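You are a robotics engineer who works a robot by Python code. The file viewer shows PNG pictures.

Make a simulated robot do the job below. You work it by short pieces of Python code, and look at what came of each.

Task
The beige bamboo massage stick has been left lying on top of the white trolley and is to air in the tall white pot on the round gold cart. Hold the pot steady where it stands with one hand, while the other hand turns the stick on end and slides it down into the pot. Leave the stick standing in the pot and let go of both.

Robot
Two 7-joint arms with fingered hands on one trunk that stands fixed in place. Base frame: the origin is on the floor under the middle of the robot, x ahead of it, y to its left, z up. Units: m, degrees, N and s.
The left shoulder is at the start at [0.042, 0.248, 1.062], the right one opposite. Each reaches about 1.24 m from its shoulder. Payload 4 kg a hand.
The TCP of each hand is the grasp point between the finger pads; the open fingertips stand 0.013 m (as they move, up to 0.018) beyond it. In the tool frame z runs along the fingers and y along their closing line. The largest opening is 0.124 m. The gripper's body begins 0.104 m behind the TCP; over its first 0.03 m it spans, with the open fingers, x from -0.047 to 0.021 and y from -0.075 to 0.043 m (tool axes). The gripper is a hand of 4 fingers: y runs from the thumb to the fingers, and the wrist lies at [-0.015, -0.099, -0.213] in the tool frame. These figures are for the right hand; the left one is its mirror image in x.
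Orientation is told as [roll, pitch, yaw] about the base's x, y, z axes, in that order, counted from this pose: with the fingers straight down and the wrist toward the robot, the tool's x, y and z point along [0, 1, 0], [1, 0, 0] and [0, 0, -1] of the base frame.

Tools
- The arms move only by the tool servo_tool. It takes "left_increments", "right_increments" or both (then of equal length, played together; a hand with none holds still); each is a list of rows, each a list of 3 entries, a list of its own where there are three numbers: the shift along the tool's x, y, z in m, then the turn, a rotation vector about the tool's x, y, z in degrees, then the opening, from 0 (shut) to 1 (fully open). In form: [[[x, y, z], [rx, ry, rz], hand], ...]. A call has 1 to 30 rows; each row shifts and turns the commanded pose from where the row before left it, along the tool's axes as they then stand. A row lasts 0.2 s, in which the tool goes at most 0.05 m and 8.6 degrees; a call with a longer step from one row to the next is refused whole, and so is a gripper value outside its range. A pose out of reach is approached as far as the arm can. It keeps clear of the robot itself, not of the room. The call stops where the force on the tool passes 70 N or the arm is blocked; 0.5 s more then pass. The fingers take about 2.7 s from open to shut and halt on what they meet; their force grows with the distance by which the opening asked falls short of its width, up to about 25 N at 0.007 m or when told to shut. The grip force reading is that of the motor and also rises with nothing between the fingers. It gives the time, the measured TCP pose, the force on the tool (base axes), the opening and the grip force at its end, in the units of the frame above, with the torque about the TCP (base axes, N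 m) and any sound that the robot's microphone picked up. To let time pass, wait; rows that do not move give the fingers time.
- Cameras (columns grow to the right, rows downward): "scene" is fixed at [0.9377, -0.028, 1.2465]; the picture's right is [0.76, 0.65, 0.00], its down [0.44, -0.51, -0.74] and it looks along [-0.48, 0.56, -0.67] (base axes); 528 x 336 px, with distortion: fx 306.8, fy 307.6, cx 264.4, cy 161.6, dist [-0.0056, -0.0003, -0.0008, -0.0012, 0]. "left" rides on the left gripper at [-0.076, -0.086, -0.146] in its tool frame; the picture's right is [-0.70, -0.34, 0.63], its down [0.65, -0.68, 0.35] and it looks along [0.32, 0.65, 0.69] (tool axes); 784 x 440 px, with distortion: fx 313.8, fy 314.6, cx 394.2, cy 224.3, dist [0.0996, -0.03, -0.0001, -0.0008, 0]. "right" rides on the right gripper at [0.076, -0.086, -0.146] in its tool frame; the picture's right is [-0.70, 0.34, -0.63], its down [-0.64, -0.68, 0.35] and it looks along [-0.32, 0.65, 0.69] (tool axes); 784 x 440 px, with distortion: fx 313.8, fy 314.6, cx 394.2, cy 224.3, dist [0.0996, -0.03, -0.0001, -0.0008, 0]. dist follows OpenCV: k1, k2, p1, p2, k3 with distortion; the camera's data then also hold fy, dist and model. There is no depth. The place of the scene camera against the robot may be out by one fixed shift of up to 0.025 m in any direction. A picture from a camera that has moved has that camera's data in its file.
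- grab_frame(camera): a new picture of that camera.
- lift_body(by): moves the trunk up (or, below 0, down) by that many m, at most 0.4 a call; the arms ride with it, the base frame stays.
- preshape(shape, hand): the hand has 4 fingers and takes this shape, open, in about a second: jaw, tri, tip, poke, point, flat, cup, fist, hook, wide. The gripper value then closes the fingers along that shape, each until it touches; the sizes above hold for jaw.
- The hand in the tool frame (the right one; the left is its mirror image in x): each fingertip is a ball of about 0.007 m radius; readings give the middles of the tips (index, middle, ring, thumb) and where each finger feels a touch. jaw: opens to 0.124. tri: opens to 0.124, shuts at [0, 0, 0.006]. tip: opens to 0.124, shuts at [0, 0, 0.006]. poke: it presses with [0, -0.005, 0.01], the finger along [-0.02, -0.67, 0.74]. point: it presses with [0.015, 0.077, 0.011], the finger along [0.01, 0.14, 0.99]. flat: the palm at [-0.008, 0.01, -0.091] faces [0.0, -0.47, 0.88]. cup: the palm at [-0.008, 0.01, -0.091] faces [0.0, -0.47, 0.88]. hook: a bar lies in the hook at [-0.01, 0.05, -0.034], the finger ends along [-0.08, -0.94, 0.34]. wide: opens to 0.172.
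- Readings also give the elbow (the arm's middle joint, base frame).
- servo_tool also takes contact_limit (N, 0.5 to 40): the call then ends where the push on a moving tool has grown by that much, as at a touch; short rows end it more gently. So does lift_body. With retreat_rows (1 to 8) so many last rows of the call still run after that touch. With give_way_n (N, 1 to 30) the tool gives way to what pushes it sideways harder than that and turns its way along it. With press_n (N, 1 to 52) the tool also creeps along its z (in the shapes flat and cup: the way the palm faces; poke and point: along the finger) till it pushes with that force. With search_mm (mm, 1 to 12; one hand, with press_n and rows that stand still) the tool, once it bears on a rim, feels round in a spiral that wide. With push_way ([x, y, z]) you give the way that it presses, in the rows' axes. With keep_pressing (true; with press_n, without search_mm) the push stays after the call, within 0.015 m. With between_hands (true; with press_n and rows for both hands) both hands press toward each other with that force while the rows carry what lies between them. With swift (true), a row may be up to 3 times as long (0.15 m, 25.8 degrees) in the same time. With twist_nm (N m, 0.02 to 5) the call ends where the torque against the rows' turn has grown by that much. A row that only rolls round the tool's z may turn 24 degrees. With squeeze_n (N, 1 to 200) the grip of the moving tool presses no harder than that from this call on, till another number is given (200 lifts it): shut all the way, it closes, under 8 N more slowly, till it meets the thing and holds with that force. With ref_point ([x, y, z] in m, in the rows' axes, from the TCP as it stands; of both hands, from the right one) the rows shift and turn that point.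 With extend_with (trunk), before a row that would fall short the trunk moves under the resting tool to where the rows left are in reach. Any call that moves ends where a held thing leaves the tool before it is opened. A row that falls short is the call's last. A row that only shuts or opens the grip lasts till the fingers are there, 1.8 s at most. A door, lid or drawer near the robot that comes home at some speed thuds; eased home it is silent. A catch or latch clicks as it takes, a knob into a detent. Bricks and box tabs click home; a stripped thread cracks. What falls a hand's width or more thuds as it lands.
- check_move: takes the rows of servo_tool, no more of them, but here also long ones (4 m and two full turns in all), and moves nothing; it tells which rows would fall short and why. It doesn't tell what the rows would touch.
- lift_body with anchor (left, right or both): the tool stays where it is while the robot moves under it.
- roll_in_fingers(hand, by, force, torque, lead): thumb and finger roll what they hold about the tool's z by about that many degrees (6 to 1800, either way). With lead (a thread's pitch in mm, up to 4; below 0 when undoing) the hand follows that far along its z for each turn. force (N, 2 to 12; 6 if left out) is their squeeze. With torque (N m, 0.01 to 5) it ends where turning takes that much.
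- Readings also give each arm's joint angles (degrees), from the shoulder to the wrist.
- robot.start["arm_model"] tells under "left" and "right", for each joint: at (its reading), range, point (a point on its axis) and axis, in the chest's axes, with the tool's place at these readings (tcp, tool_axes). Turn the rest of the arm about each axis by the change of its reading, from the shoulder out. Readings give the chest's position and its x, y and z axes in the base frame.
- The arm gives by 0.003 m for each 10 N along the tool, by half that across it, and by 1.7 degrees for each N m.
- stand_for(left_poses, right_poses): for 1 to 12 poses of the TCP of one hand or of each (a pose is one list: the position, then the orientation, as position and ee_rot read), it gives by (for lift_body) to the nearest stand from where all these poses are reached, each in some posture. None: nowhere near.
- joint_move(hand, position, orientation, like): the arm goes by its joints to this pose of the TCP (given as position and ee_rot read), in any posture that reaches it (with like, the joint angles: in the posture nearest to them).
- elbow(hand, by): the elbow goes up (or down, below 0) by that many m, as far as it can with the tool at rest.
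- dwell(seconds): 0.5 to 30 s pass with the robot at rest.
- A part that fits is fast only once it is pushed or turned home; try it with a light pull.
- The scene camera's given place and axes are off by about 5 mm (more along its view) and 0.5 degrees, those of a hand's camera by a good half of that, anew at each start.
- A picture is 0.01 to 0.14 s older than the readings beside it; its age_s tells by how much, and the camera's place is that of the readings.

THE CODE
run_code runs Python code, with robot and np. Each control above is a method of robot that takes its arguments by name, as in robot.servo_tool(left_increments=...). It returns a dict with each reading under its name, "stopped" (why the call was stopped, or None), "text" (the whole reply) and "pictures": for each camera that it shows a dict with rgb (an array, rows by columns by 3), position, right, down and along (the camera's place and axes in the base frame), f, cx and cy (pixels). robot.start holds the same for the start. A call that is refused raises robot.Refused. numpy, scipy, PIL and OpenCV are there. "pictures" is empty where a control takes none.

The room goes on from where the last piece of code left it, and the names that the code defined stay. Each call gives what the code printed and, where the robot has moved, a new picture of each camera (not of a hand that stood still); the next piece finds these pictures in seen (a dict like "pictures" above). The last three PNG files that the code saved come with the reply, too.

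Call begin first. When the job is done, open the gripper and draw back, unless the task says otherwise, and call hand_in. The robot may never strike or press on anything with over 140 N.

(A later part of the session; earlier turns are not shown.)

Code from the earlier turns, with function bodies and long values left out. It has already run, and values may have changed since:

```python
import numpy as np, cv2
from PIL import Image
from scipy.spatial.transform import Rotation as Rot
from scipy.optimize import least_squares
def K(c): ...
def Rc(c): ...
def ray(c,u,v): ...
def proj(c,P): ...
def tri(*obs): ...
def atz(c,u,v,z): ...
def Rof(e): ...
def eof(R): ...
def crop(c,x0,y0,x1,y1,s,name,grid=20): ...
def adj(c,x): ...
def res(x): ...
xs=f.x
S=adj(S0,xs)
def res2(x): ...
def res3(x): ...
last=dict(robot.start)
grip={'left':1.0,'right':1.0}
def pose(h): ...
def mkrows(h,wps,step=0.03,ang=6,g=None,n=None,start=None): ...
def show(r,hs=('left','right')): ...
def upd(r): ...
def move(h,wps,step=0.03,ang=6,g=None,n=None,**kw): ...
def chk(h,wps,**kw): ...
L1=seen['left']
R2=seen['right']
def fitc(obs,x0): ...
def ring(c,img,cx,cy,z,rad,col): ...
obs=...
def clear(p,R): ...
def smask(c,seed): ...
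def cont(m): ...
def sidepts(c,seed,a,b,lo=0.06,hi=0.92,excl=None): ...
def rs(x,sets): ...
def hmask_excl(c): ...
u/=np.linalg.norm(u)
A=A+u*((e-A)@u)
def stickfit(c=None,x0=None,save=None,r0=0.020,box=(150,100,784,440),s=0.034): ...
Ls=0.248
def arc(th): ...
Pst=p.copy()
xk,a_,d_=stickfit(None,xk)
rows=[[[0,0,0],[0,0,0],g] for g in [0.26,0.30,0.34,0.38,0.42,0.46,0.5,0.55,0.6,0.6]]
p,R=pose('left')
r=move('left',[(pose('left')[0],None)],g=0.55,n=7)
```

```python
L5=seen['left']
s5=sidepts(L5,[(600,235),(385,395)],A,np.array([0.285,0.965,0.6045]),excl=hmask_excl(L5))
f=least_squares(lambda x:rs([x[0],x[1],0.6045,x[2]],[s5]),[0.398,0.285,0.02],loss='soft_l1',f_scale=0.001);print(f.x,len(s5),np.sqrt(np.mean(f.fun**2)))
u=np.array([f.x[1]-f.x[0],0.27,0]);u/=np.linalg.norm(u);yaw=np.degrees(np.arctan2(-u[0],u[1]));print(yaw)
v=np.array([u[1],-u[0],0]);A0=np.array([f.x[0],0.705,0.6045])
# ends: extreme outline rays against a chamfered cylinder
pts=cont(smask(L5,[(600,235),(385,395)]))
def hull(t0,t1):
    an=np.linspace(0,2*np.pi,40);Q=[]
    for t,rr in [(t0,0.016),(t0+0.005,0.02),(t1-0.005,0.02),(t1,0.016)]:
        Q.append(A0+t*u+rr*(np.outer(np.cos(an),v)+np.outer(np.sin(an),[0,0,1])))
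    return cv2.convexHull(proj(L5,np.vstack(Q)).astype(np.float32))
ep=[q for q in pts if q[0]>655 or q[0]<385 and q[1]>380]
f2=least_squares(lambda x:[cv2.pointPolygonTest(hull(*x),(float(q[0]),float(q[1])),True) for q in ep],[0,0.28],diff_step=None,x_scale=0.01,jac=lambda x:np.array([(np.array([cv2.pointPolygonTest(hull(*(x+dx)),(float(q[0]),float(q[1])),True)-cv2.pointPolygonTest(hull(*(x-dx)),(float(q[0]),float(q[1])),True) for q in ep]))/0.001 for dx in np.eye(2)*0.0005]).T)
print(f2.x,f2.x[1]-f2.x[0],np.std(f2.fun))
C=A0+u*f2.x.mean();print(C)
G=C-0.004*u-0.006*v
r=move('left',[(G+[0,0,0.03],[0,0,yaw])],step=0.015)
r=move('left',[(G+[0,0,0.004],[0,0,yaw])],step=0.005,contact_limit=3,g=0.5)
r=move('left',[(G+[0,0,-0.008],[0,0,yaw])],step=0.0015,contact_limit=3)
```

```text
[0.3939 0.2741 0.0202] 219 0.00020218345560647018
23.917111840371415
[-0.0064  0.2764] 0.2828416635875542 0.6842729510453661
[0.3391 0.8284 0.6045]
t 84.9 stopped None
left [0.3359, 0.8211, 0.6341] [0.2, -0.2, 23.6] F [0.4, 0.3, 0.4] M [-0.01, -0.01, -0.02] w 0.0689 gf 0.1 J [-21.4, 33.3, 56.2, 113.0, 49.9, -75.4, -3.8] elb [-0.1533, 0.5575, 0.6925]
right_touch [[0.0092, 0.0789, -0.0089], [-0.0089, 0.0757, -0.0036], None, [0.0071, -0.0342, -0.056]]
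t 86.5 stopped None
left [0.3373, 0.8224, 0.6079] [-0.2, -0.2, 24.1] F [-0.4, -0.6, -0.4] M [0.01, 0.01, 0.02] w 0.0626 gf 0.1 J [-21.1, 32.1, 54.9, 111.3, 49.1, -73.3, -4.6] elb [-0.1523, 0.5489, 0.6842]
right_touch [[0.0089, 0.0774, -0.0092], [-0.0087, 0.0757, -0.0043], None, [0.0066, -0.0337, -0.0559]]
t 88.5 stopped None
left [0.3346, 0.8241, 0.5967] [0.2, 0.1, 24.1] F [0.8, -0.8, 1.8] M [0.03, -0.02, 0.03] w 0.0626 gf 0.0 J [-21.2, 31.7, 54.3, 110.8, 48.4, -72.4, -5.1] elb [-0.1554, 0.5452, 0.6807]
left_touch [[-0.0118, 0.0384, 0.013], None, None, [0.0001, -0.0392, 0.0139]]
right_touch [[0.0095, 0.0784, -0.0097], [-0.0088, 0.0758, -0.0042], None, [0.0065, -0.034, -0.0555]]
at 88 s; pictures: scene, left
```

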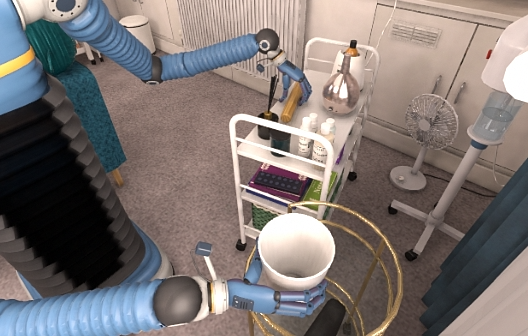

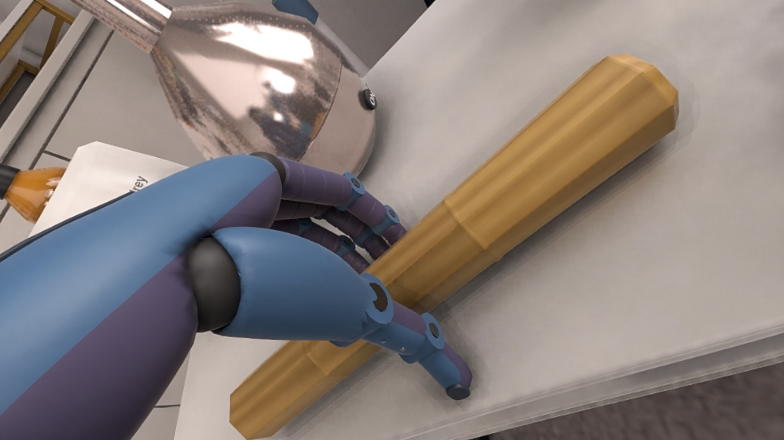

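```python
p,R=pose('left')
r=move('left',[(p+[0,0,0.001],None)],n=1)
r=upd(robot.servo_tool(left_increments=[[[0,0,0],[0,0,0],0.0]]*4,squeeze_n=15));grip['left']=0.0
show(r,('left',));print(r['left_fingertips'])
xk,a_,d_=stickfit(None,[0.007,-0.005,0,0],s=0.137)
p,R=pose('left')
r=move('left',[(p+[0,0,0.03],None)],step=0.004)
r=upd(robot.dwell(seconds=1.5));show(r,('left',));print(r['left_fingertips'])
xk,a_,d_=stickfit(None,xk,s=0.137,save='a.png')
```

```text
t 88.7 stopped None
left [0.3345, 0.824, 0.5967] [0.2, 0.1, 24.1] F [0.5, 0.3, 1.4] M [0.02, 0.01, 0.01] w 0.0626 gf 0.1 J [-21.2, 31.7, 54.3, 110.8, 48.4, -72.4, -5.1] elb [-0.1554, 0.5452, 0.6807]
left_touch [[-0.0129, 0.0382, 0.0124], None, None, [0.0005, -0.0395, 0.013]]
right_touch [[0.009, 0.0781, -0.0093], [-0.0091, 0.0762, -0.0037], None, [0.0066, -0.0335, -0.0561]]
t 90.0 stopped None
left [0.3344, 0.8237, 0.5987] [0.1, 0.2, 24.1] F [-1.2, -1.8, 2.1] M [-0.06, 0.11, 0.02] w 0.0479 gf 15.3 J [-21.3, 31.8, 54.3, 110.9, 48.5, -72.7, -5.0] elb [-0.1531, 0.5466, 0.6814]
left_touch [[-0.0079, 0.0282, 0.0019], [0.0091, 0.0272, 0.0021], [0.0251, 0.0275, 0.001], [-0.0025, -0.0111, -0.0158]]
right_touch [[0.0087, 0.0786, -0.0086], [-0.0085, 0.0756, -0.0045], None, [0.0065, -0.0336, -0.0564]]
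[[-0.0087, 0.0304, 0.0055], [0.0083, 0.0325, 0.0049], [0.0251, 0.0319, 0.0], [-0.0004, -0.0271, 0.0075]]
axis y,off [ 0.0041 -0.0059] tilt,yaw [ 0.9505 -0.7992] n 311 rms 0.0003 base dir [-0.421   0.9069 -0.0148] far end [0.2771 0.957  0.6024]
t 92.0 stopped None
left [0.3345, 0.823, 0.6275] [0.0, 0.1, 24.1] F [0.4, 0.4, -1.9] M [-0.02, -0.01, 0.0] w 0.0481 gf 15.5 J [-21.5, 33.1, 56.0, 112.5, 49.6, -75.0, -3.7] elb [-0.1494, 0.5577, 0.6893]
left_touch [[-0.0077, 0.0285, 0.0013], [0.0087, 0.0273, 0.0022], [0.0248, 0.0267, 0.0008], [-0.0029, -0.0114, -0.0157]]
right_touch [[0.0089, 0.0786, -0.0094], [-0.0092, 0.0761, -0.0038], None, [0.0073, -0.0337, -0.0557]]
t 93.5 stopped None
left [0.3345, 0.8232, 0.6274] [0.0, 0.1, 24.1] F [0.4, 0.0, -1.8] M [-0.06, 0.0, 0.03] w 0.0478 gf 14.9 J [-21.5, 33.1, 56.0, 112.5, 49.5, -75.0, -3.7] elb [-0.1494, 0.5577, 0.6893]
left_touch [[-0.0077, 0.0277, 0.0023], [0.0089, 0.0282, 0.0022], [0.0247, 0.027, -0.0003], [-0.0028, -0.0108, -0.0157]]
right_touch [[0.0093, 0.0786, -0.0082], [-0.0094, 0.0761, -0.0048], None, [0.007, -0.034, -0.0559]]
[[-0.0087, 0.0304, 0.0055], [0.0083, 0.0325, 0.0049], [0.0261, 0.0319, -0.0002], [-0.0004, -0.0282, 0.0082]]
axis y,off [ 0.0058 -0.0058] tilt,yaw [ 1.905  -1.4163] n 295 rms 0.0004 base dir [-0.4306  0.9019 -0.0332] far end [0.2772 0.9565 0.6284]
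at 94 s; pictures: scene, left, a.png
```

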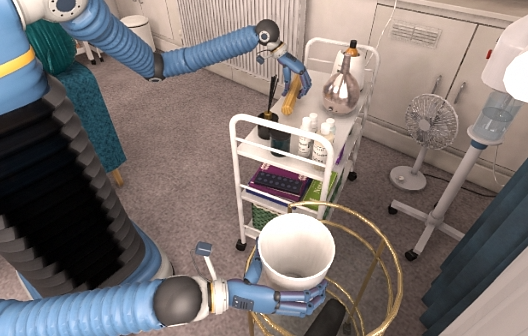

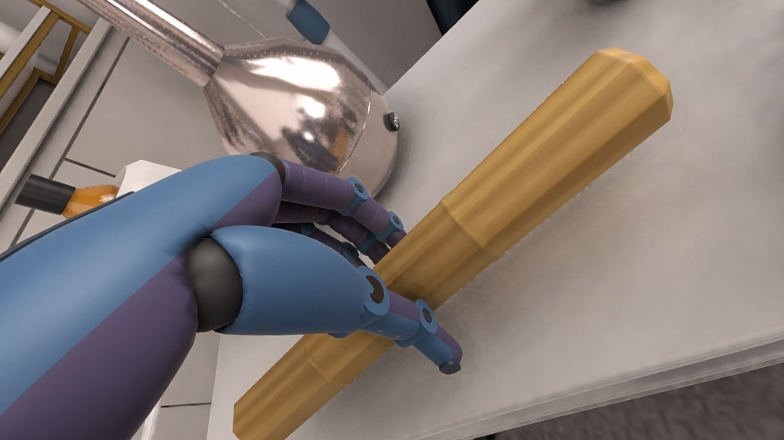

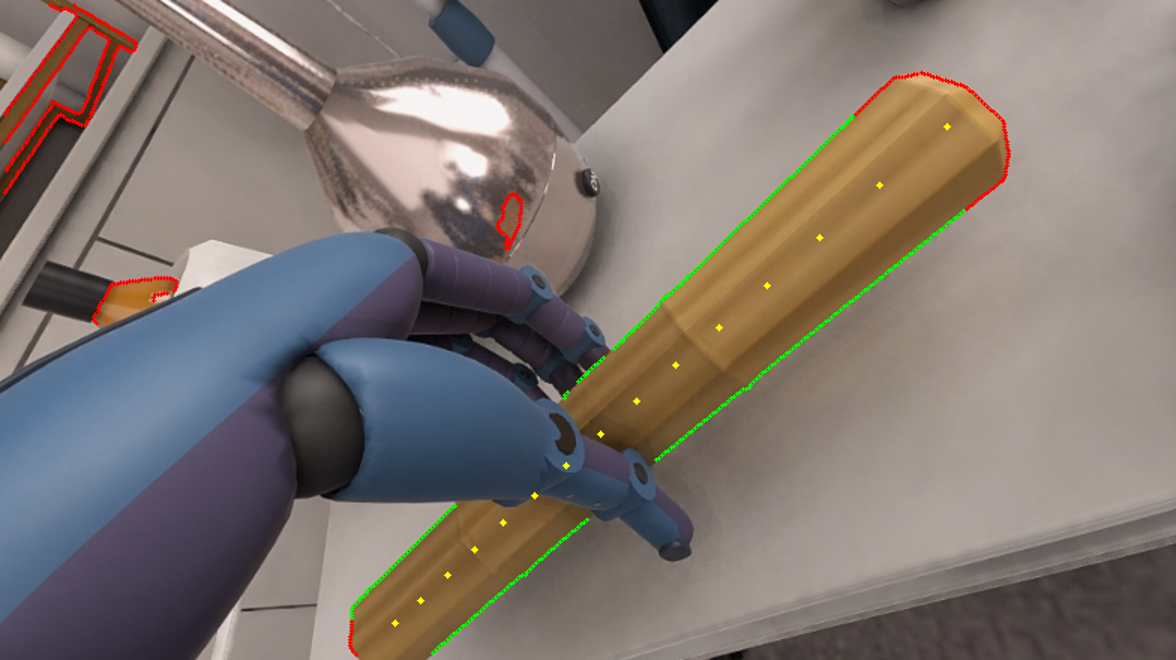

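```python
def pathclear(wps,stick=None):
    p,R=pose('left');worst=(9,);sw=(9,)
    for row in mkrows('left',wps,step=0.01,ang=3):
        p=p+R@np.array(row[0]);R=R@Rot.from_rotvec(np.radians(row[1])).as_matrix()
        c=clear(p,R)
        if c[0]<worst[0]: worst=c+(p.copy(),)
        if stick:
            a,d,t0,t1=stick
            for t in np.linspace(t0,t1,12):
                w=p+R@(a+t*d)
                for o,ro,nm in obs:
                    dd=np.linalg.norm(w-o)-0.02-ro
                    if dd<sw[0]: sw=(round(dd,3),nm,p.copy())
    print('hand',worst,'stick',sw)
wps=[([0.335,0.825,0.78],[0,0,24]),([0.345,0.82,0.78],[-45,0,45]),([0.365,0.81,0.77],[-88,0,75])]
pathclear(wps,(a_,d_,-0.137,0.145))
chk('left',wps+[([0.365,0.81,0.725],None),([0.365,0.81,0.83],[-65,0,75])])
```

```text
hand (np.float64(0.058), 8, 'vase', array([0.3345, 0.8233, 0.6369])) stick (np.float64(0.027), 'diff', array([0.3346, 0.8234, 0.6465]))
every row is in reach
left fingertips at the last pose, as now bent (base frame): [[0.382, 0.838, 0.836], [0.375, 0.841, 0.82], [0.364, 0.844, 0.807], [0.366, 0.781, 0.827]]
at 94 s; pictures: scene
```

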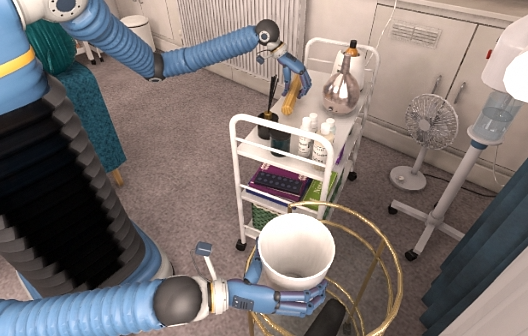

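```python
r=move('left',[([0.33,0.835,0.70],[0,0,24]),([0.335,0.83,0.78],[0,0,24])],step=0.015)
r=move('left',[([0.345,0.82,0.78],[-45,0,45])],step=0.015,ang=4)
xk,a_,d_=stickfit(None,xk,s=0.137);show(r,('right',))
```

```text
t 96.2 stopped None
left [0.3362, 0.8301, 0.78] [0.0, 0.1, 24.1] F [0.5, 0.3, -2.4] M [-0.03, 0.02, 0.0] w 0.0475 gf 14.6 J [-21.4, 42.3, 65.5, 116.7, 56.7, -87.9, 2.1] elb [-0.1286, 0.6207, 0.7416]
left_touch [[-0.0074, 0.0281, 0.0017], [0.008, 0.0265, 0.0035], [0.0248, 0.0272, 0.0], [-0.002, -0.0099, -0.0166]]
right_touch [[0.0087, 0.0777, -0.0087], [-0.0089, 0.0761, -0.0036], None, [0.0073, -0.0338, -0.0557]]
t 100.1 stopped None
left [0.343, 0.8186, 0.7802] [-44.9, 0.0, 44.7] F [0.1, 0.8, -2.1] M [0.0, 0.0, 0.0] w 0.045 gf 15.5 J [-8.4, 30.7, 72.7, 109.6, 72.2, -86.3, 22.6] elb [-0.0727, 0.5432, 0.6454]
left_touch [[-0.0074, 0.0291, 0.0037], [0.0096, 0.0275, 0.0046], [0.0256, 0.0266, 0.0013], [-0.0013, -0.0085, -0.016]]
right_touch [[0.0096, 0.0783, -0.0089], [-0.0094, 0.0755, -0.003], None, [0.0078, -0.0346, -0.056]]
axis y,off [ 0.0058 -0.0063] tilt,yaw [ 4.1524 -2.7509] n 204 rms 0.0004 base dir [-0.4946  0.4315 -0.7544] far end [0.272  0.8886 0.6749]
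t 100.1 stopped None
right [0.7522, 0.2612, 0.634] [77.9, -0.4, 0.2] F [0.9, -0.9, 0.4] M [0.0, -0.02, -0.01] w 0.1515 gf 5.8 J [36.0, 6.3, -44.8, 85.8, 44.7, -21.6, 61.1] elb [0.3006, -0.2808, 0.6115]
left_touch [[-0.0074, 0.0291, 0.0037], [0.0096, 0.0275, 0.0046], [0.0256, 0.0266, 0.0013], [-0.0013, -0.0085, -0.016]]
right_touch [[0.0096, 0.0783, -0.0089], [-0.0094, 0.0755, -0.003], None, [0.0078, -0.0346, -0.056]]
at 100 s; pictures: scene, left
```

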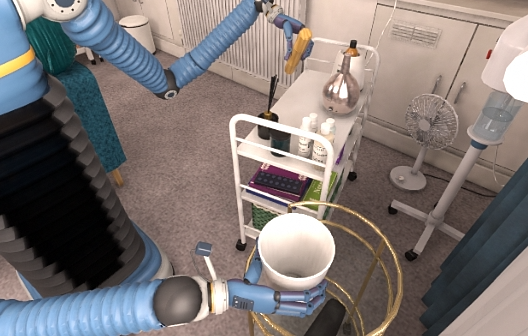

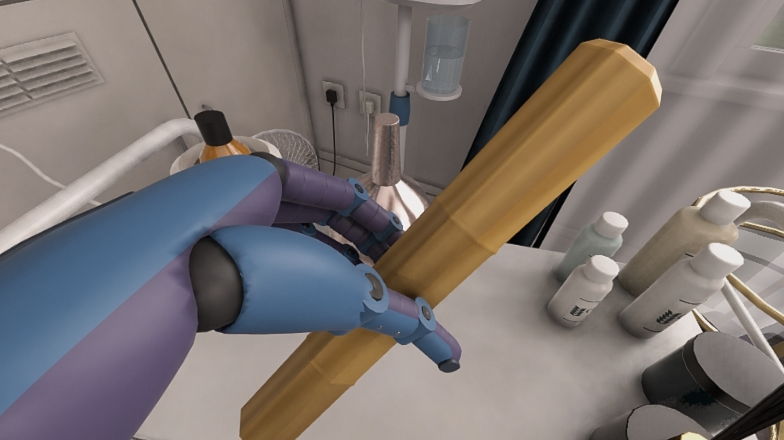

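```python
def upright(d,Rn):
    w=Rn@d;t=np.array([0,0,-1.]);ax=np.cross(w,t);s=np.linalg.norm(ax)
    return Rot.from_rotvec(ax/s*np.arctan2(s,w@t)).as_matrix()@Rn if s>1e-9 else Rn
Rv=upright(d_,Rof([-86,0,75]));print(eof(Rv))
r=move('left',[([0.365,0.81,0.765],Rv)],step=0.015,ang=4)
xk,a_,d_=stickfit(None,xk,s=0.137,save='a.png')
c=robot.grab_frame(camera='scene')['pictures']['scene'];Sx=adj(c,xs);crop(c,240,10,360,130,8,'b.png',10)
```

```text
[-85.8476  -2.7509  74.9963]
t 103.9 stopped None
left [0.3664, 0.8113, 0.7663] [-86.0, -2.6, 75.3] F [-0.1, -0.7, -2.6] M [-0.04, -0.03, 0.0] w 0.0446 gf 15.4 J [9.4, 6.9, 79.8, 114.3, 70.9, -63.1, 31.8] elb [0.0549, 0.3466, 0.5475]
left_touch [[-0.008, 0.0286, 0.0023], [0.0091, 0.0268, 0.0033], [0.0252, 0.0271, 0.0016], [-0.0022, -0.0098, -0.0165]]
right_touch [[0.008, 0.0783, -0.0091], [-0.009, 0.0753, -0.0047], None, [0.0071, -0.0346, -0.0557]]
axis y,off [ 0.0072 -0.0062] tilt,yaw [ 4.0519 -3.1587] n 243 rms 0.0011 base dir [-0.0016 -0.0097 -1.    ] far end [0.362  0.8184 0.6216]
at 104 s; pictures: scene, left, a.png, b.png
```

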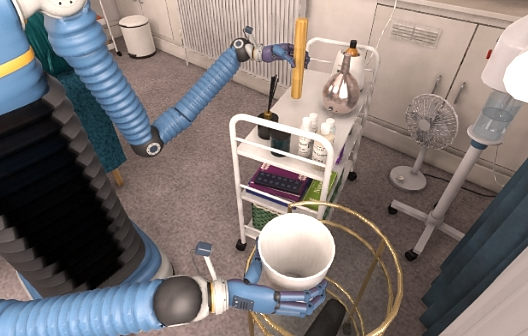

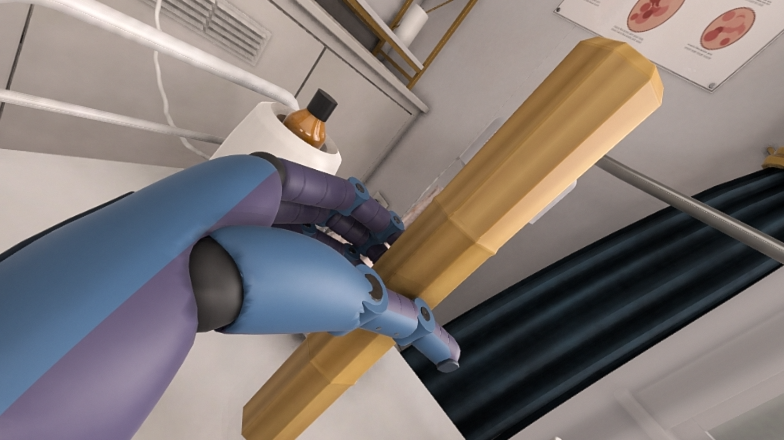

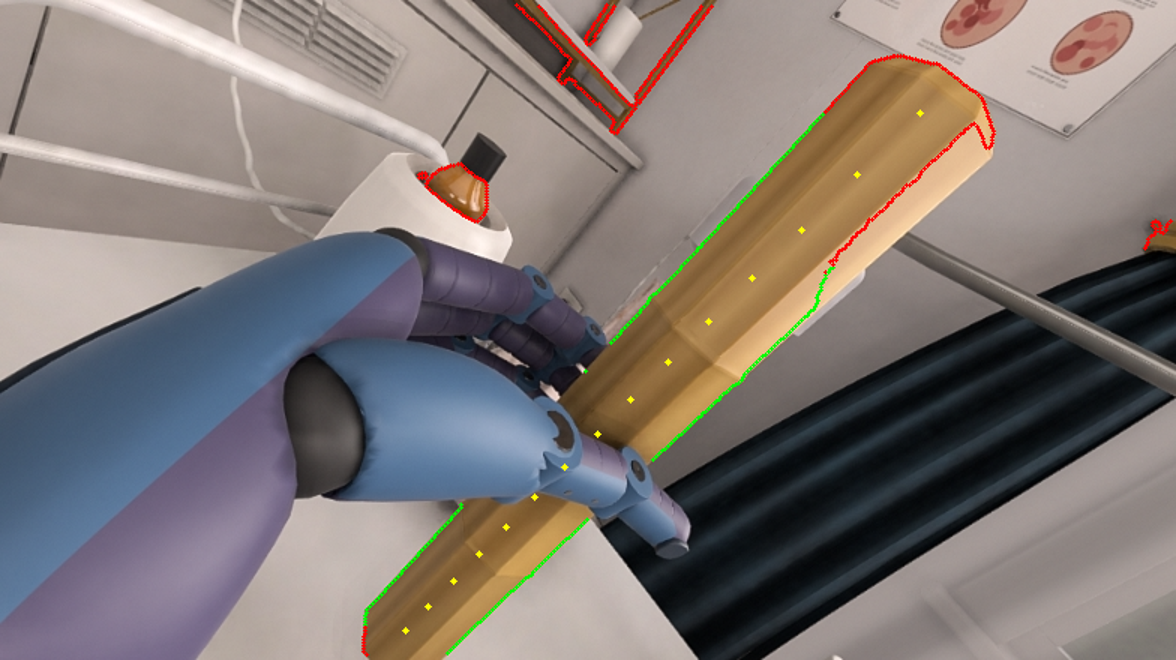

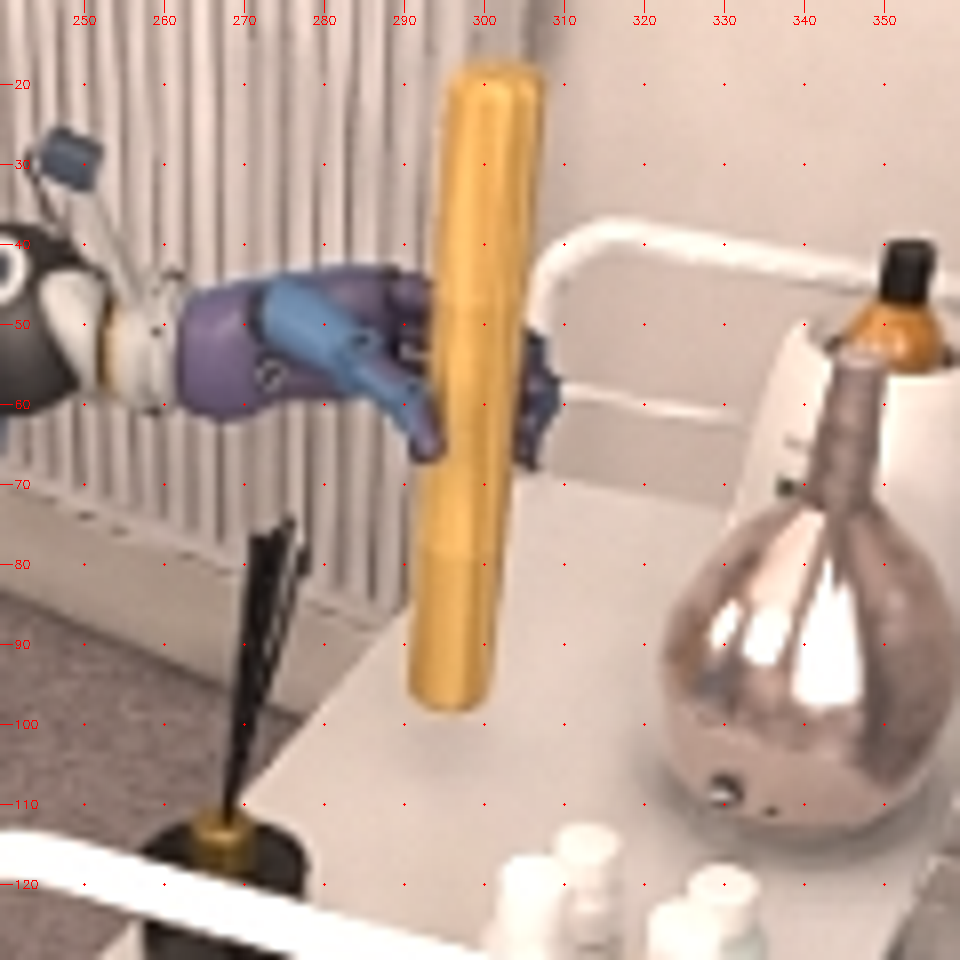

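```python
def centreline(c,rows,x0,x1):
    im=c['rgb'].astype(float);w=np.clip((im[...,0]-im[...,2])-55,0,25);out=[]
    for y in rows:
        ww=w[y,x0:x1];out.append(((ww*np.arange(x0,x1)).sum()/ww.sum(),y))
    return np.array(out)
cl=centreline(Sx,list(range(22,42))+list(range(72,94)),280,315)
k=np.polyfit(cl[:,1],cl[:,0],1);print(k)
d1=ray(Sx,np.polyval(k,22),22)[1];d2=ray(Sx,np.polyval(k,94),94)[1];nS=np.cross(d1,d2);nS/=np.linalg.norm(nS)
p,R=pose('left');cL=seen['left'];nL=np.cross(p+R@a_-cL['position'],R@d_);nL/=np.linalg.norm(nL)
dd=np.cross(nS,nL);dd/=np.linalg.norm(dd)*np.sign(-dd[2]);print('nS',nS,'nL',nL,'dir',dd,np.degrees(np.arccos(-dd[2])))
print(proj(Sx,[p+R@(a_-0.137*d_),p+R@(a_+0.145*d_)]))
```

```text
[ -0.0769 302.9303]
nS [-0.8299 -0.5579  0.0103] nL [-0.3581  0.9336 -0.0084] dir [-0.0051 -0.011  -0.9999] 0.6930238902356047
[[302.4849  18.5786]
 [296.5255  97.5248]]
at 104 s; pictures: none, as the robot has not moved
```

```python
p,R=pose('left')
Rv=Rot.from_rotvec(np.cross(dd,[0,0,-1.])).as_matrix()@R
r=move('left',[(p+[0,0,-0.025],Rv)],step=0.006)
r=move('left',[(p+[0,0,-0.045],None)],step=0.0012,contact_limit=1.8)
r=upd(robot.dwell(seconds=1.0));show(r,('left',))
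xk,a_,d_=stickfit(None,xk,s=0.137)
```

```text
t 105.4 stopped None
left [0.3651, 0.812, 0.7422] [-86.1, -3.5, 75.2] F [0.3, 0.6, -1.6] M [-0.01, 0.02, 0.03] w 0.0435 gf 15.0 J [9.3, 5.5, 79.8, 112.3, 73.2, -61.8, 27.2] elb [0.0536, 0.3366, 0.5469]
left_touch [[-0.0081, 0.0288, 0.0026], [0.0089, 0.0266, 0.0043], [0.024, 0.0271, 0.0013], [-0.0024, -0.0083, -0.0167]]
right_touch [[0.0091, 0.0777, -0.009], [-0.0091, 0.076, -0.0039], None, [0.0075, -0.0335, -0.0554]]
t 108.8 stopped stopped in row 14 (left hand): the force on the tool changed by as much as was asked; the commanded pose now lies on the row's line, as far along as the tool got
left [0.3681, 0.812, 0.728] [-86.1, -3.5, 75.2] F [0.5, 0.1, -2.3] M [-0.02, 0.02, -0.02] w 0.0463 gf 15.4 J [9.3, 5.0, 79.6, 111.2, 73.8, -61.1, 25.5] elb [0.0514, 0.3316, 0.5443]
left_touch [[-0.008, 0.0279, 0.0016], [0.0077, 0.0273, 0.0026], [0.0257, 0.0269, 0.0016], [-0.0017, -0.0105, -0.0172]]
right_touch [[0.0083, 0.078, -0.0088], [-0.0091, 0.0755, -0.0053], None, [0.0072, -0.0339, -0.0564]]
t 109.8 stopped None
left [0.3677, 0.8107, 0.7267] [-86.1, -3.5, 75.2] F [0.6, -0.7, -2.8] M [-0.01, 0.0, 0.01] w 0.0459 gf 15.1 J [9.2, 4.9, 79.6, 111.3, 73.9, -61.1, 25.5] elb [0.0514, 0.3316, 0.5443]
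left_touch [[-0.0072, 0.0291, 0.0019], [0.008, 0.0269, 0.0031], [0.0242, 0.027, 0.0008], [-0.0025, -0.0099, -0.0168]]
right_touch [[0.0089, 0.0782, -0.0095], [-0.0084, 0.0758, -0.0047], None, [0.0068, -0.0337, -0.0563]]
axis y,off [ 0.0061 -0.0063] tilt,yaw [ 3.8218 -3.874 ] n 240 rms 0.0009 base dir [-0.003 -0.006 -1.   ] far end [0.3628 0.8173 0.5821]
at 110 s; pictures: scene, left
```

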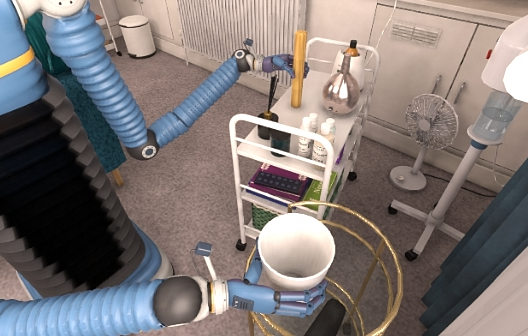

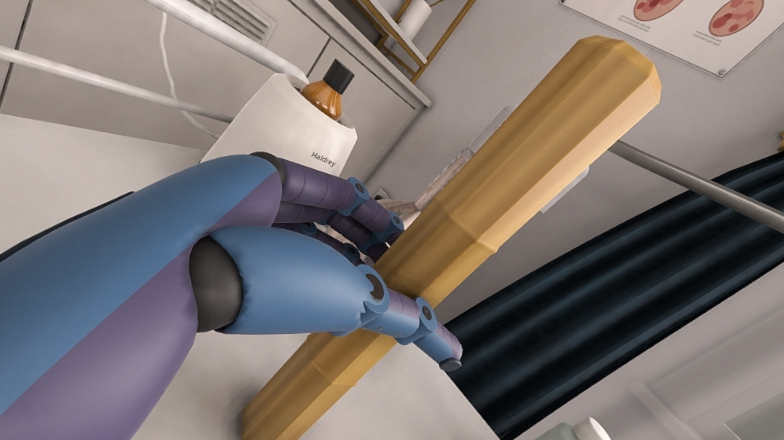

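```python
for i in range(3):
    p,R=pose('left')
    r=move('left',[(p+[0,0,-0.0008],None)],n=1)
    r=upd(robot.dwell(seconds=1.2));print('   ->',r['left_position'],r['left_force'])
    if r['left_force'][2]>-1.0: break
xk,a_,d_=stickfit(None,xk,s=0.137)
```

```text
t 110.9 stopped None
left [0.3672, 0.8128, 0.7266] [-86.1, -3.7, 75.2] F [0.1, -0.6, 2.1] M [0.07, -0.03, 0.02] w 0.0459 gf 15.3 J [9.2, 4.9, 79.6, 111.1, 74.0, -61.0, 25.2] elb [0.0514, 0.3316, 0.5443]
left_touch [[-0.0079, 0.0287, 0.0018], [0.008, 0.0264, 0.0034], [0.025, 0.0274, 0.0011], [-0.003, -0.01, -0.0175]]
right_touch [[0.009, 0.0786, -0.0086], [-0.009, 0.0755, -0.0048], None, [0.0076, -0.0339, -0.0555]]
   -> [0.3671, 0.8128, 0.7266] [-0.5, -0.8, 3.0]
axis y,off [ 0.0053 -0.0054] tilt,yaw [ 3.8426 -3.9948] n 240 rms 0.0008 base dir [-0.0023 -0.0047 -1.    ] far end [0.3629 0.8186 0.5819]
at 112 s; pictures: scene
```

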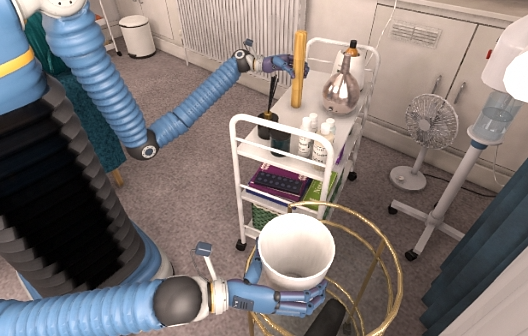

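```python
for sq in [8,3,1]:
    r=upd(robot.servo_tool(left_increments=[[[0,0,0],[0,0,0],0.0]]*2,squeeze_n=sq));show(r,('left',))
xk,a_,d_=stickfit(None,xk,s=0.137)
w=r['left_gripper_width'];g=(w+0.005)/0.124;print(g)
r=upd(robot.servo_tool(left_increments=[[[0,0,0],[0,0,0],g]]*3));grip['left']=g;show(r,('left',));print(r['left_fingertips'])
r=upd(robot.dwell(seconds=1.0));show(r)
xk,a_,d_=stickfit(None,xk,s=0.137)
```

```text
t 112.9 stopped None
left [0.3671, 0.8128, 0.7266] [-86.1, -3.7, 75.3] F [-0.7, -0.4, 3.2] M [0.03, 0.0, -0.01] w 0.0454 gf 8.7 J [9.2, 4.9, 79.6, 111.1, 74.0, -61.0, 25.1] elb [0.0514, 0.3316, 0.5443]
left_touch [[-0.008, 0.028, 0.0025], [0.0087, 0.0268, 0.0033], [0.025, 0.026, 0.0012], [-0.0033, -0.0098, -0.0169]]
right_touch [[0.0086, 0.0779, -0.0091], [-0.0101, 0.0769, -0.0051], None, [0.0071, -0.0336, -0.0554]]
t 113.9 stopped None
left [0.3673, 0.8128, 0.7261] [-86.1, -3.7, 75.2] F [0.4, -0.3, 3.0] M [0.02, -0.01, 0.02] w 0.0469 gf 3.0 J [9.2, 4.9, 79.6, 111.1, 74.0, -61.0, 25.1] elb [0.0514, 0.3316, 0.5443]
left_touch [[-0.0076, 0.028, 0.0007], [0.0076, 0.0265, 0.0016], [0.0248, 0.0262, 0.0011], [-0.0028, -0.0109, -0.017]]
right_touch [[0.009, 0.078, -0.0094], [-0.0089, 0.0757, -0.0045], None, [0.0072, -0.0337, -0.0559]]
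t 114.6 stopped None
left [0.3687, 0.8105, 0.7264] [-86.1, -3.7, 75.2] F [-0.3, -0.6, 0.9] M [0.06, -0.02, -0.01] w 0.0483 gf 1.0 J [9.2, 4.9, 79.6, 111.1, 74.0, -61.0, 25.1] elb [0.0514, 0.3316, 0.5443]
left_touch [[-0.0081, 0.0269, 0.0016], [0.0084, 0.0256, 0.0029], [0.0251, 0.0267, -0.0003], [-0.0032, -0.0113, -0.0168]]
right_touch [[0.0091, 0.0778, -0.0091], [-0.0082, 0.0758, -0.0049], None, [0.0072, -0.0339, -0.056]]
axis y,off [ 0.0063 -0.0077] tilt,yaw [ 3.9861 -3.6563] n 248 rms 0.001 base dir [ 0.0016  0.0004 -1.    ] far end [0.363  0.8186 0.5818]
0.4298387096774194
t 115.8 stopped None
left [0.3686, 0.8106, 0.7259] [-86.1, -3.6, 75.2] F [0.1, 0.3, 0.4] M [0.02, 0.0, -0.03] w 0.0536 gf 0.0 J [9.2, 4.9, 79.6, 111.0, 74.0, -61.1, 25.1] elb [0.0489, 0.3313, 0.5439]
right_touch [[0.0087, 0.0776, -0.009], [-0.0092, 0.0758, -0.0054], None, [0.0075, -0.0333, -0.0566]]
[[-0.0086, 0.0337, 0.0044], [0.0088, 0.0341, 0.0044], [0.0252, 0.035, 0.0011], [-0.0004, -0.036, 0.007]]
t 116.8 stopped None
left [0.3686, 0.8106, 0.726] [-86.1, -3.6, 75.2] F [0.1, -1.4, 0.3] M [-0.01, 0.01, 0.0] w 0.0539 gf 0.1 J [9.2, 4.9, 79.6, 111.0, 74.0, -61.1, 25.1] elb [0.0489, 0.3313, 0.5439]
right [0.7523, 0.261, 0.634] [77.8, -0.4, 0.2] F [0.2, 0.2, 0.2] M [0.03, -0.04, 0.01] w 0.1514 gf 5.9 J [36.0, 6.2, -44.8, 85.8, 44.6, -21.6, 61.1] elb [0.3047, -0.2816, 0.6125]
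right_touch [[0.0095, 0.0784, -0.0091], [-0.0089, 0.0756, -0.0054], None, [0.0069, -0.0345, -0.0559]]
axis y,off [ 0.0054 -0.0077] tilt,yaw [ 4.1057 -3.424 ] n 242 rms 0.0008 base dir [ 0.0043  0.0021 -1.    ] far end [0.3632 0.8181 0.5813]
at 117 s; pictures: scene, left
```

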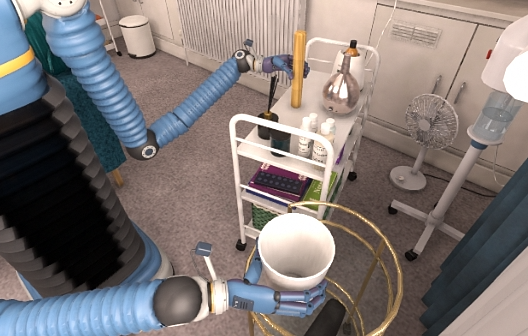

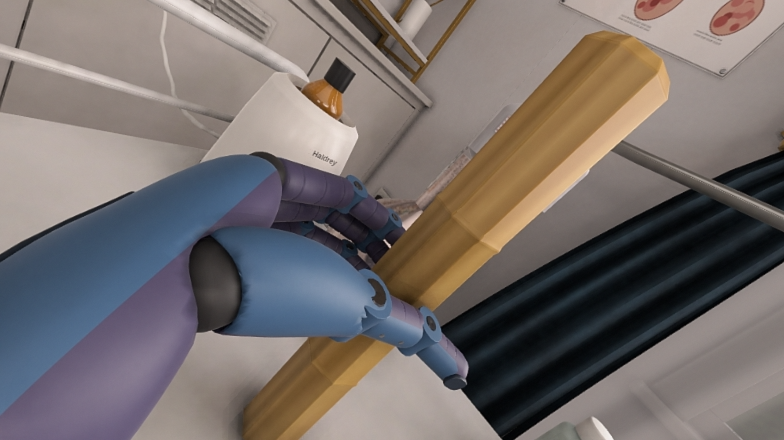

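```python
r=upd(robot.servo_tool(left_increments=[[[0,0,0],[0,0,0],g] for g in [0.48,0.54,0.6,0.66,0.66]]));grip['left']=0.66
p,R=pose('left');base=p+R@a_;print(base,p+R@(a_-0.137*d_))
Rg=Rof([-78,0,75]);top=0.584+0.283
Gs=np.array([base[0],base[1],top-0.032])-Rg@np.array([0,0.006,-0.014]);print(Gs)
r=move('left',[(Gs,Rg)],step=0.008,ang=2)
xk2,a2,d2=stickfit(None,[0.006,-0.014,np.radians(12),0],s=0.032,save='a.png')
```

```text
[0.3626 0.8178 0.7262] [0.362  0.8175 0.8632]
[0.3743 0.8084 0.8321]
t 122.6 stopped None
left [0.3734, 0.8093, 0.8308] [-77.8, -0.1, 74.9] F [0.3, -0.3, 0.2] M [0.0, 0.03, -0.02] w 0.0811 gf 0.1 J [7.1, 13.7, 77.1, 120.3, 60.8, -69.7, 45.5] elb [0.0352, 0.4052, 0.5638]
right_touch [[0.0082, 0.0787, -0.0077], [-0.0086, 0.0765, -0.0041], None, [0.0065, -0.0333, -0.0564]]
axis y,off [ 0.0061 -0.0136] tilt,yaw [12.471   0.5569] n 101 rms 0.0003 base dir [ 0.0076  0.0098 -0.9999] far end [0.3637 0.8212 0.5808]
at 123 s; pictures: scene, left, a.png
```

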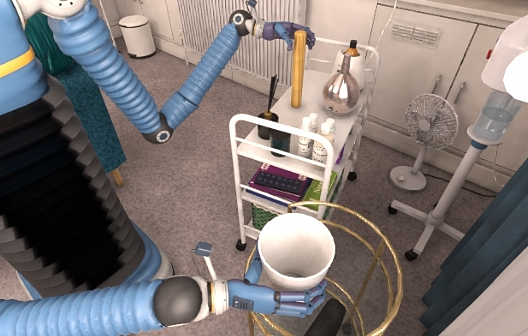

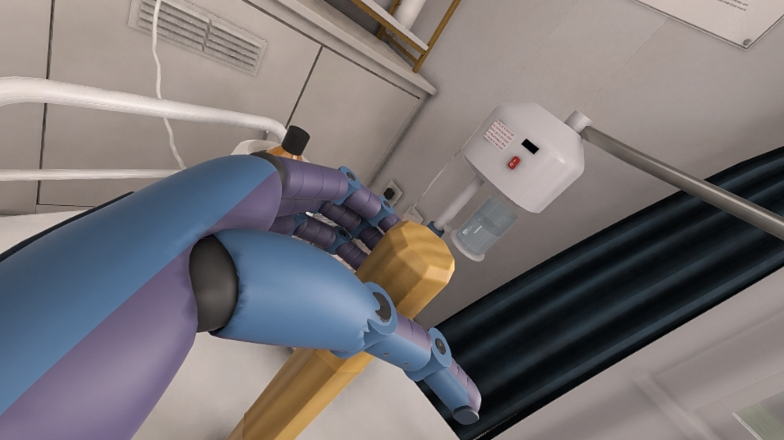

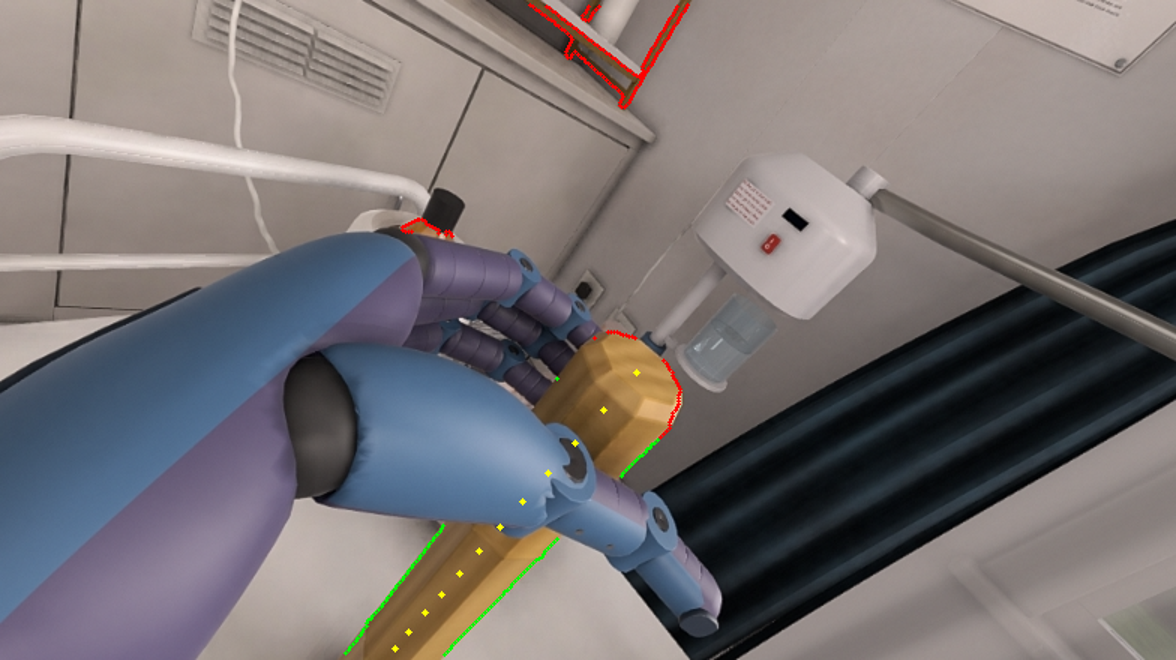

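```python
L6=seen['left']
r=upd(robot.servo_tool(left_increments=[[[0,0,0],[0,0,0],g] for g in [0.6,0.55,0.5,0.47]],squeeze_n=3));show(r,('left',))
r=upd(robot.servo_tool(left_increments=[[[0,0,0],[0,0,0],0.0]]*4,squeeze_n=3));grip['left']=0;show(r,('left',))
r=upd(robot.servo_tool(left_increments=[[[0,0,0],[0,0,0],0.0]]*4,squeeze_n=15));show(r,('left',));print(r['left_fingertips'])
xk2,a2,d2=stickfit(None,xk2,s=0.032)
print('switch',tri((L1,246,98),(L6,513,162),(R2,17,215)))
print('arm root',tri((L1,180,30),(L6,577,121)))
print('nozzle',tri((S,521,73),(R2,60,-2)))
```

```text
t 125.1 stopped None
left [0.3734, 0.8094, 0.8308] [-77.8, -0.1, 74.9] F [-0.5, 0.1, -0.2] M [0.02, -0.01, 0.0] w 0.0597 gf 0.0 J [7.1, 13.7, 77.1, 120.3, 60.9, -69.7, 45.4] elb [0.0352, 0.4052, 0.5638]
right_touch [[0.0083, 0.078, -0.0076], [-0.0091, 0.0769, -0.0039], None, [0.007, -0.0338, -0.0558]]
t 126.7 stopped None
left [0.3735, 0.8094, 0.8307] [-77.8, -0.1, 74.9] F [-0.6, -0.5, 0.0] M [0.02, 0.0, -0.02] w 0.0429 gf 2.9 J [7.1, 13.7, 77.1, 120.2, 60.9, -69.7, 45.4] elb [0.0352, 0.4052, 0.5638]
left_touch [[-0.0092, 0.0261, -0.0069], [0.0095, 0.0228, 0.0003], [0.0248, 0.027, -0.0011], [-0.003, -0.011, -0.0208]]
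right_touch [[0.009, 0.0784, -0.0083], [-0.0089, 0.0769, -0.0032], None, [0.0065, -0.0337, -0.056]]
t 127.6 stopped None
left [0.3735, 0.8094, 0.831] [-78.0, -0.3, 74.8] F [0.9, 0.2, 0.0] M [0.07, 0.0, -0.02] w 0.0389 gf 14.9 J [7.1, 13.7, 77.1, 120.2, 60.9, -69.6, 45.2] elb [0.0336, 0.4055, 0.5635]
left_touch [[-0.0094, 0.0282, -0.0084], [0.0092, 0.0216, 0.0018], [0.026, 0.0283, -0.0012], [-0.0024, -0.0094, -0.0193]]
right_touch [[0.0094, 0.0782, -0.0076], [-0.0094, 0.0758, -0.0042], None, [0.0078, -0.0339, -0.0559]]
[[-0.0085, 0.0212, 0.0041], [0.0081, 0.0237, 0.0049], [0.0245, 0.0327, 0.0], [0.0007, -0.0261, 0.0091]]
axis y,off [ 0.0066 -0.017 ] tilt,yaw [13.0693  0.0182] n 109 rms 0.0003 base dir [ 0.0195  0.0005 -0.9998] far end [0.3637 0.8204 0.5808]
switch (array([0.867 , 1.0212, 0.8642]), [0.0011, 0.0011, 0.0001])
arm root (array([0.9047, 0.998 , 0.984 ]), [0.0, 0.0])
nozzle (array([0.9477, 0.4432, 1.0465]), [0.0002, 0.0002])
at 128 s; pictures: scene, left
```

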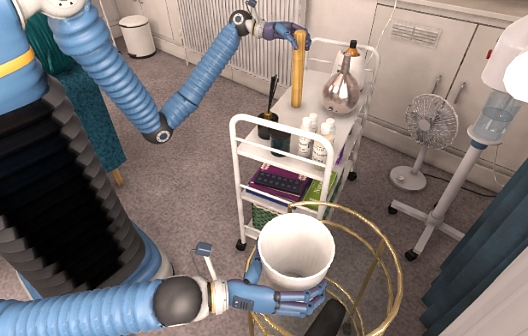

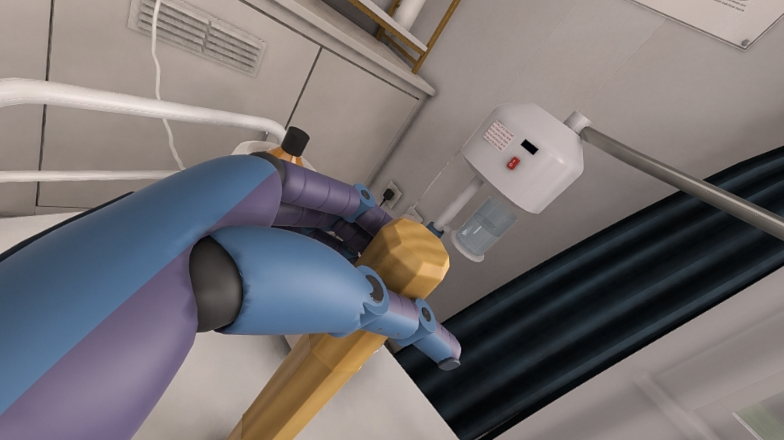

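```python
p,R=pose('left')
r=move('left',[(p+[0,0,0.04],None)],step=0.005)
r=upd(robot.dwell(seconds=1.5));show(r,('left',));print(r['left_fingertips'])
xk2,a2,d2=stickfit(None,xk2,s=0.032)
Ri=upright(d2,Rof([-78,0,65]))
Pin=np.array([0.7645,0.258,0])-Ri@a2;print(Pin,eof(Ri))
wps=[([0.3735,0.809,1.085],None),([0.58,0.52,1.085],Ri),([Pin[0],Pin[1],1.02],Ri),([Pin[0],Pin[1],0.755],Ri)]
pathclear(wps,(a2,d2,-0.032,0.251))
chk('left',wps,step=0.06)
```

```text
t 129.9 stopped None
left [0.3735, 0.8089, 0.8716] [-78.1, -0.2, 74.8] F [-0.4, -1.1, -2.3] M [0.01, -0.04, 0.0] w 0.0372 gf 14.1 J [8.0, 16.7, 77.4, 122.0, 59.6, -72.6, 49.7] elb [0.0408, 0.4319, 0.572]
left_touch [[-0.0088, 0.0266, -0.0081], [0.0093, 0.0209, 0.0009], [0.0255, 0.0277, -0.0043], [-0.0039, -0.0087, -0.0198]]
right_touch [[0.0089, 0.0778, -0.0084], [-0.0092, 0.0759, -0.0039], None, [0.0073, -0.0343, -0.0562]]
t 131.4 stopped None
left [0.3735, 0.8089, 0.8716] [-78.1, -0.2, 74.8] F [-0.7, -0.7, -2.9] M [0.0, -0.05, -0.01] w 0.0372 gf 15.2 J [8.0, 16.7, 77.4, 122.0, 59.7, -72.6, 49.7] elb [0.0408, 0.4319, 0.572]
left_touch [[-0.0081, 0.0273, -0.0079], [0.0103, 0.0207, 0.0004], [0.0264, 0.0286, -0.0037], [-0.0025, -0.0089, -0.0197]]
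right_touch [[0.0088, 0.0786, -0.0075], [-0.0083, 0.0757, -0.0041], None, [0.0065, -0.0348, -0.0563]]
[[-0.0081, 0.0213, 0.0045], [0.0097, 0.0232, 0.0056], [0.0246, 0.031, 0.0003], [0.0003, -0.0247, 0.0096]]
axis y,off [ 0.0082 -0.0184] tilt,yaw [10.7695 -2.5639] n 108 rms 0.0003 base dir [-0.0298 -0.0346 -0.999 ] far end [0.3504 0.8129 0.6223]
[ 0.7778  0.2428 -0.0004] [-79.2305  -2.5639  65.0275]
hand (np.float64(0.156), 9, 'vase', array([0.3735, 0.8089, 0.8813])) stick (np.float64(0.046), 'reed', array([0.494 , 0.6404, 1.085 ]))
every row is in reach
left fingertips at the last pose, as now bent (base frame): [[0.792, 0.259, 0.763], [0.791, 0.263, 0.746], [0.787, 0.274, 0.732], [0.775, 0.216, 0.753]]
at 131 s; pictures: scene, left
```

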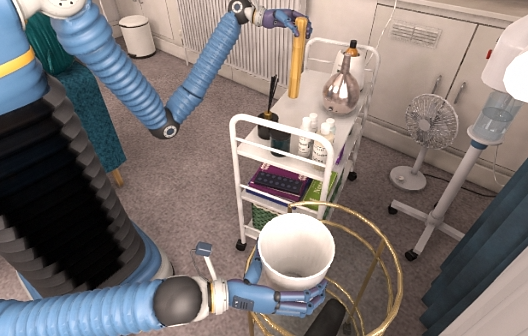

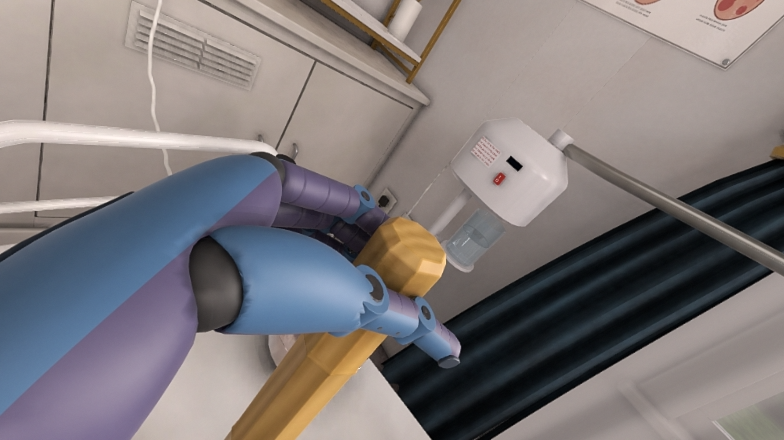

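```python
Rm=upright(d2,Rof([-78,0,75]))
r=move('left',[([0.385,0.81,1.09],Rm)],step=0.018)
xk2,a2,d2=stickfit(None,xk2,s=0.032)
r=move('left',[([0.52,0.68,1.09],upright(d2,Rof([-78,0,72])))],step=0.018)
xk2,a2,d2=stickfit(None,xk2,s=0.032);show(r,('right',))
```

```text
t 134.4 stopped None
left [0.385, 0.8114, 1.0883] [-79.3, -2.2, 75.3] F [-0.6, -0.2, -1.1] M [-0.01, -0.05, -0.03] w 0.0366 gf 15.3 J [13.1, 37.6, 75.6, 124.7, 56.3, -83.2, 69.5] elb [0.0796, 0.5949, 0.6726]
left_touch [[-0.0083, 0.028, -0.0088], [0.0092, 0.0199, 0.0024], [0.0275, 0.0286, -0.0039], [-0.0014, -0.0083, -0.0203]]
right_touch [[0.0085, 0.0779, -0.0077], [-0.0092, 0.0766, -0.0042], None, [0.0068, -0.0347, -0.0562]]
axis y,off [ 0.0074 -0.018 ] tilt,yaw [ 8.5356 -4.6439] n 114 rms 0.0004 base dir [-0.0472 -0.0317 -0.9984] far end [0.3576 0.8152 0.8397]
t 137.2 stopped None
left [0.5199, 0.6803, 1.091] [-81.2, -4.6, 71.9] F [0.1, -0.3, -1.7] M [-0.03, -0.02, -0.05] w 0.0361 gf 15.5 J [18.9, 33.9, 53.6, 133.0, 41.6, -77.0, 80.3] elb [0.1372, 0.5609, 0.6559]
left_touch [[-0.0104, 0.0307, -0.0119], [0.01, 0.02, 0.0019], [0.0273, 0.0276, -0.0036], [-0.0018, -0.0073, -0.0204]]
right_touch [[0.0086, 0.0775, -0.0082], [-0.0095, 0.0754, -0.0046], None, [0.0066, -0.0345, -0.0562]]
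axis y,off [ 0.0094 -0.0185] tilt,yaw [-24.3537 -33.7061] n 62 rms 0.0004 base dir [-0.5869 -0.3313 -0.7387] far end [0.3611 0.6104 0.9171]
t 137.2 stopped None
right [0.7524, 0.261, 0.634] [77.8, -0.4, 0.2] F [0.9, -1.5, -0.3] M [0.04, -0.04, -0.04] w 0.1497 gf 6.4 J [35.9, 6.3, -44.7, 85.9, 44.5, -21.7, 61.1] elb [0.3006, -0.2761, 0.6076]
left_touch [[-0.0104, 0.0307, -0.0119], [0.01, 0.02, 0.0019], [0.0273, 0.0276, -0.0036], [-0.0018, -0.0073, -0.0204]]
right_touch [[0.0086, 0.0775, -0.0082], [-0.0095, 0.0754, -0.0046], None, [0.0066, -0.0345, -0.0562]]
at 137 s; pictures: scene, left
```

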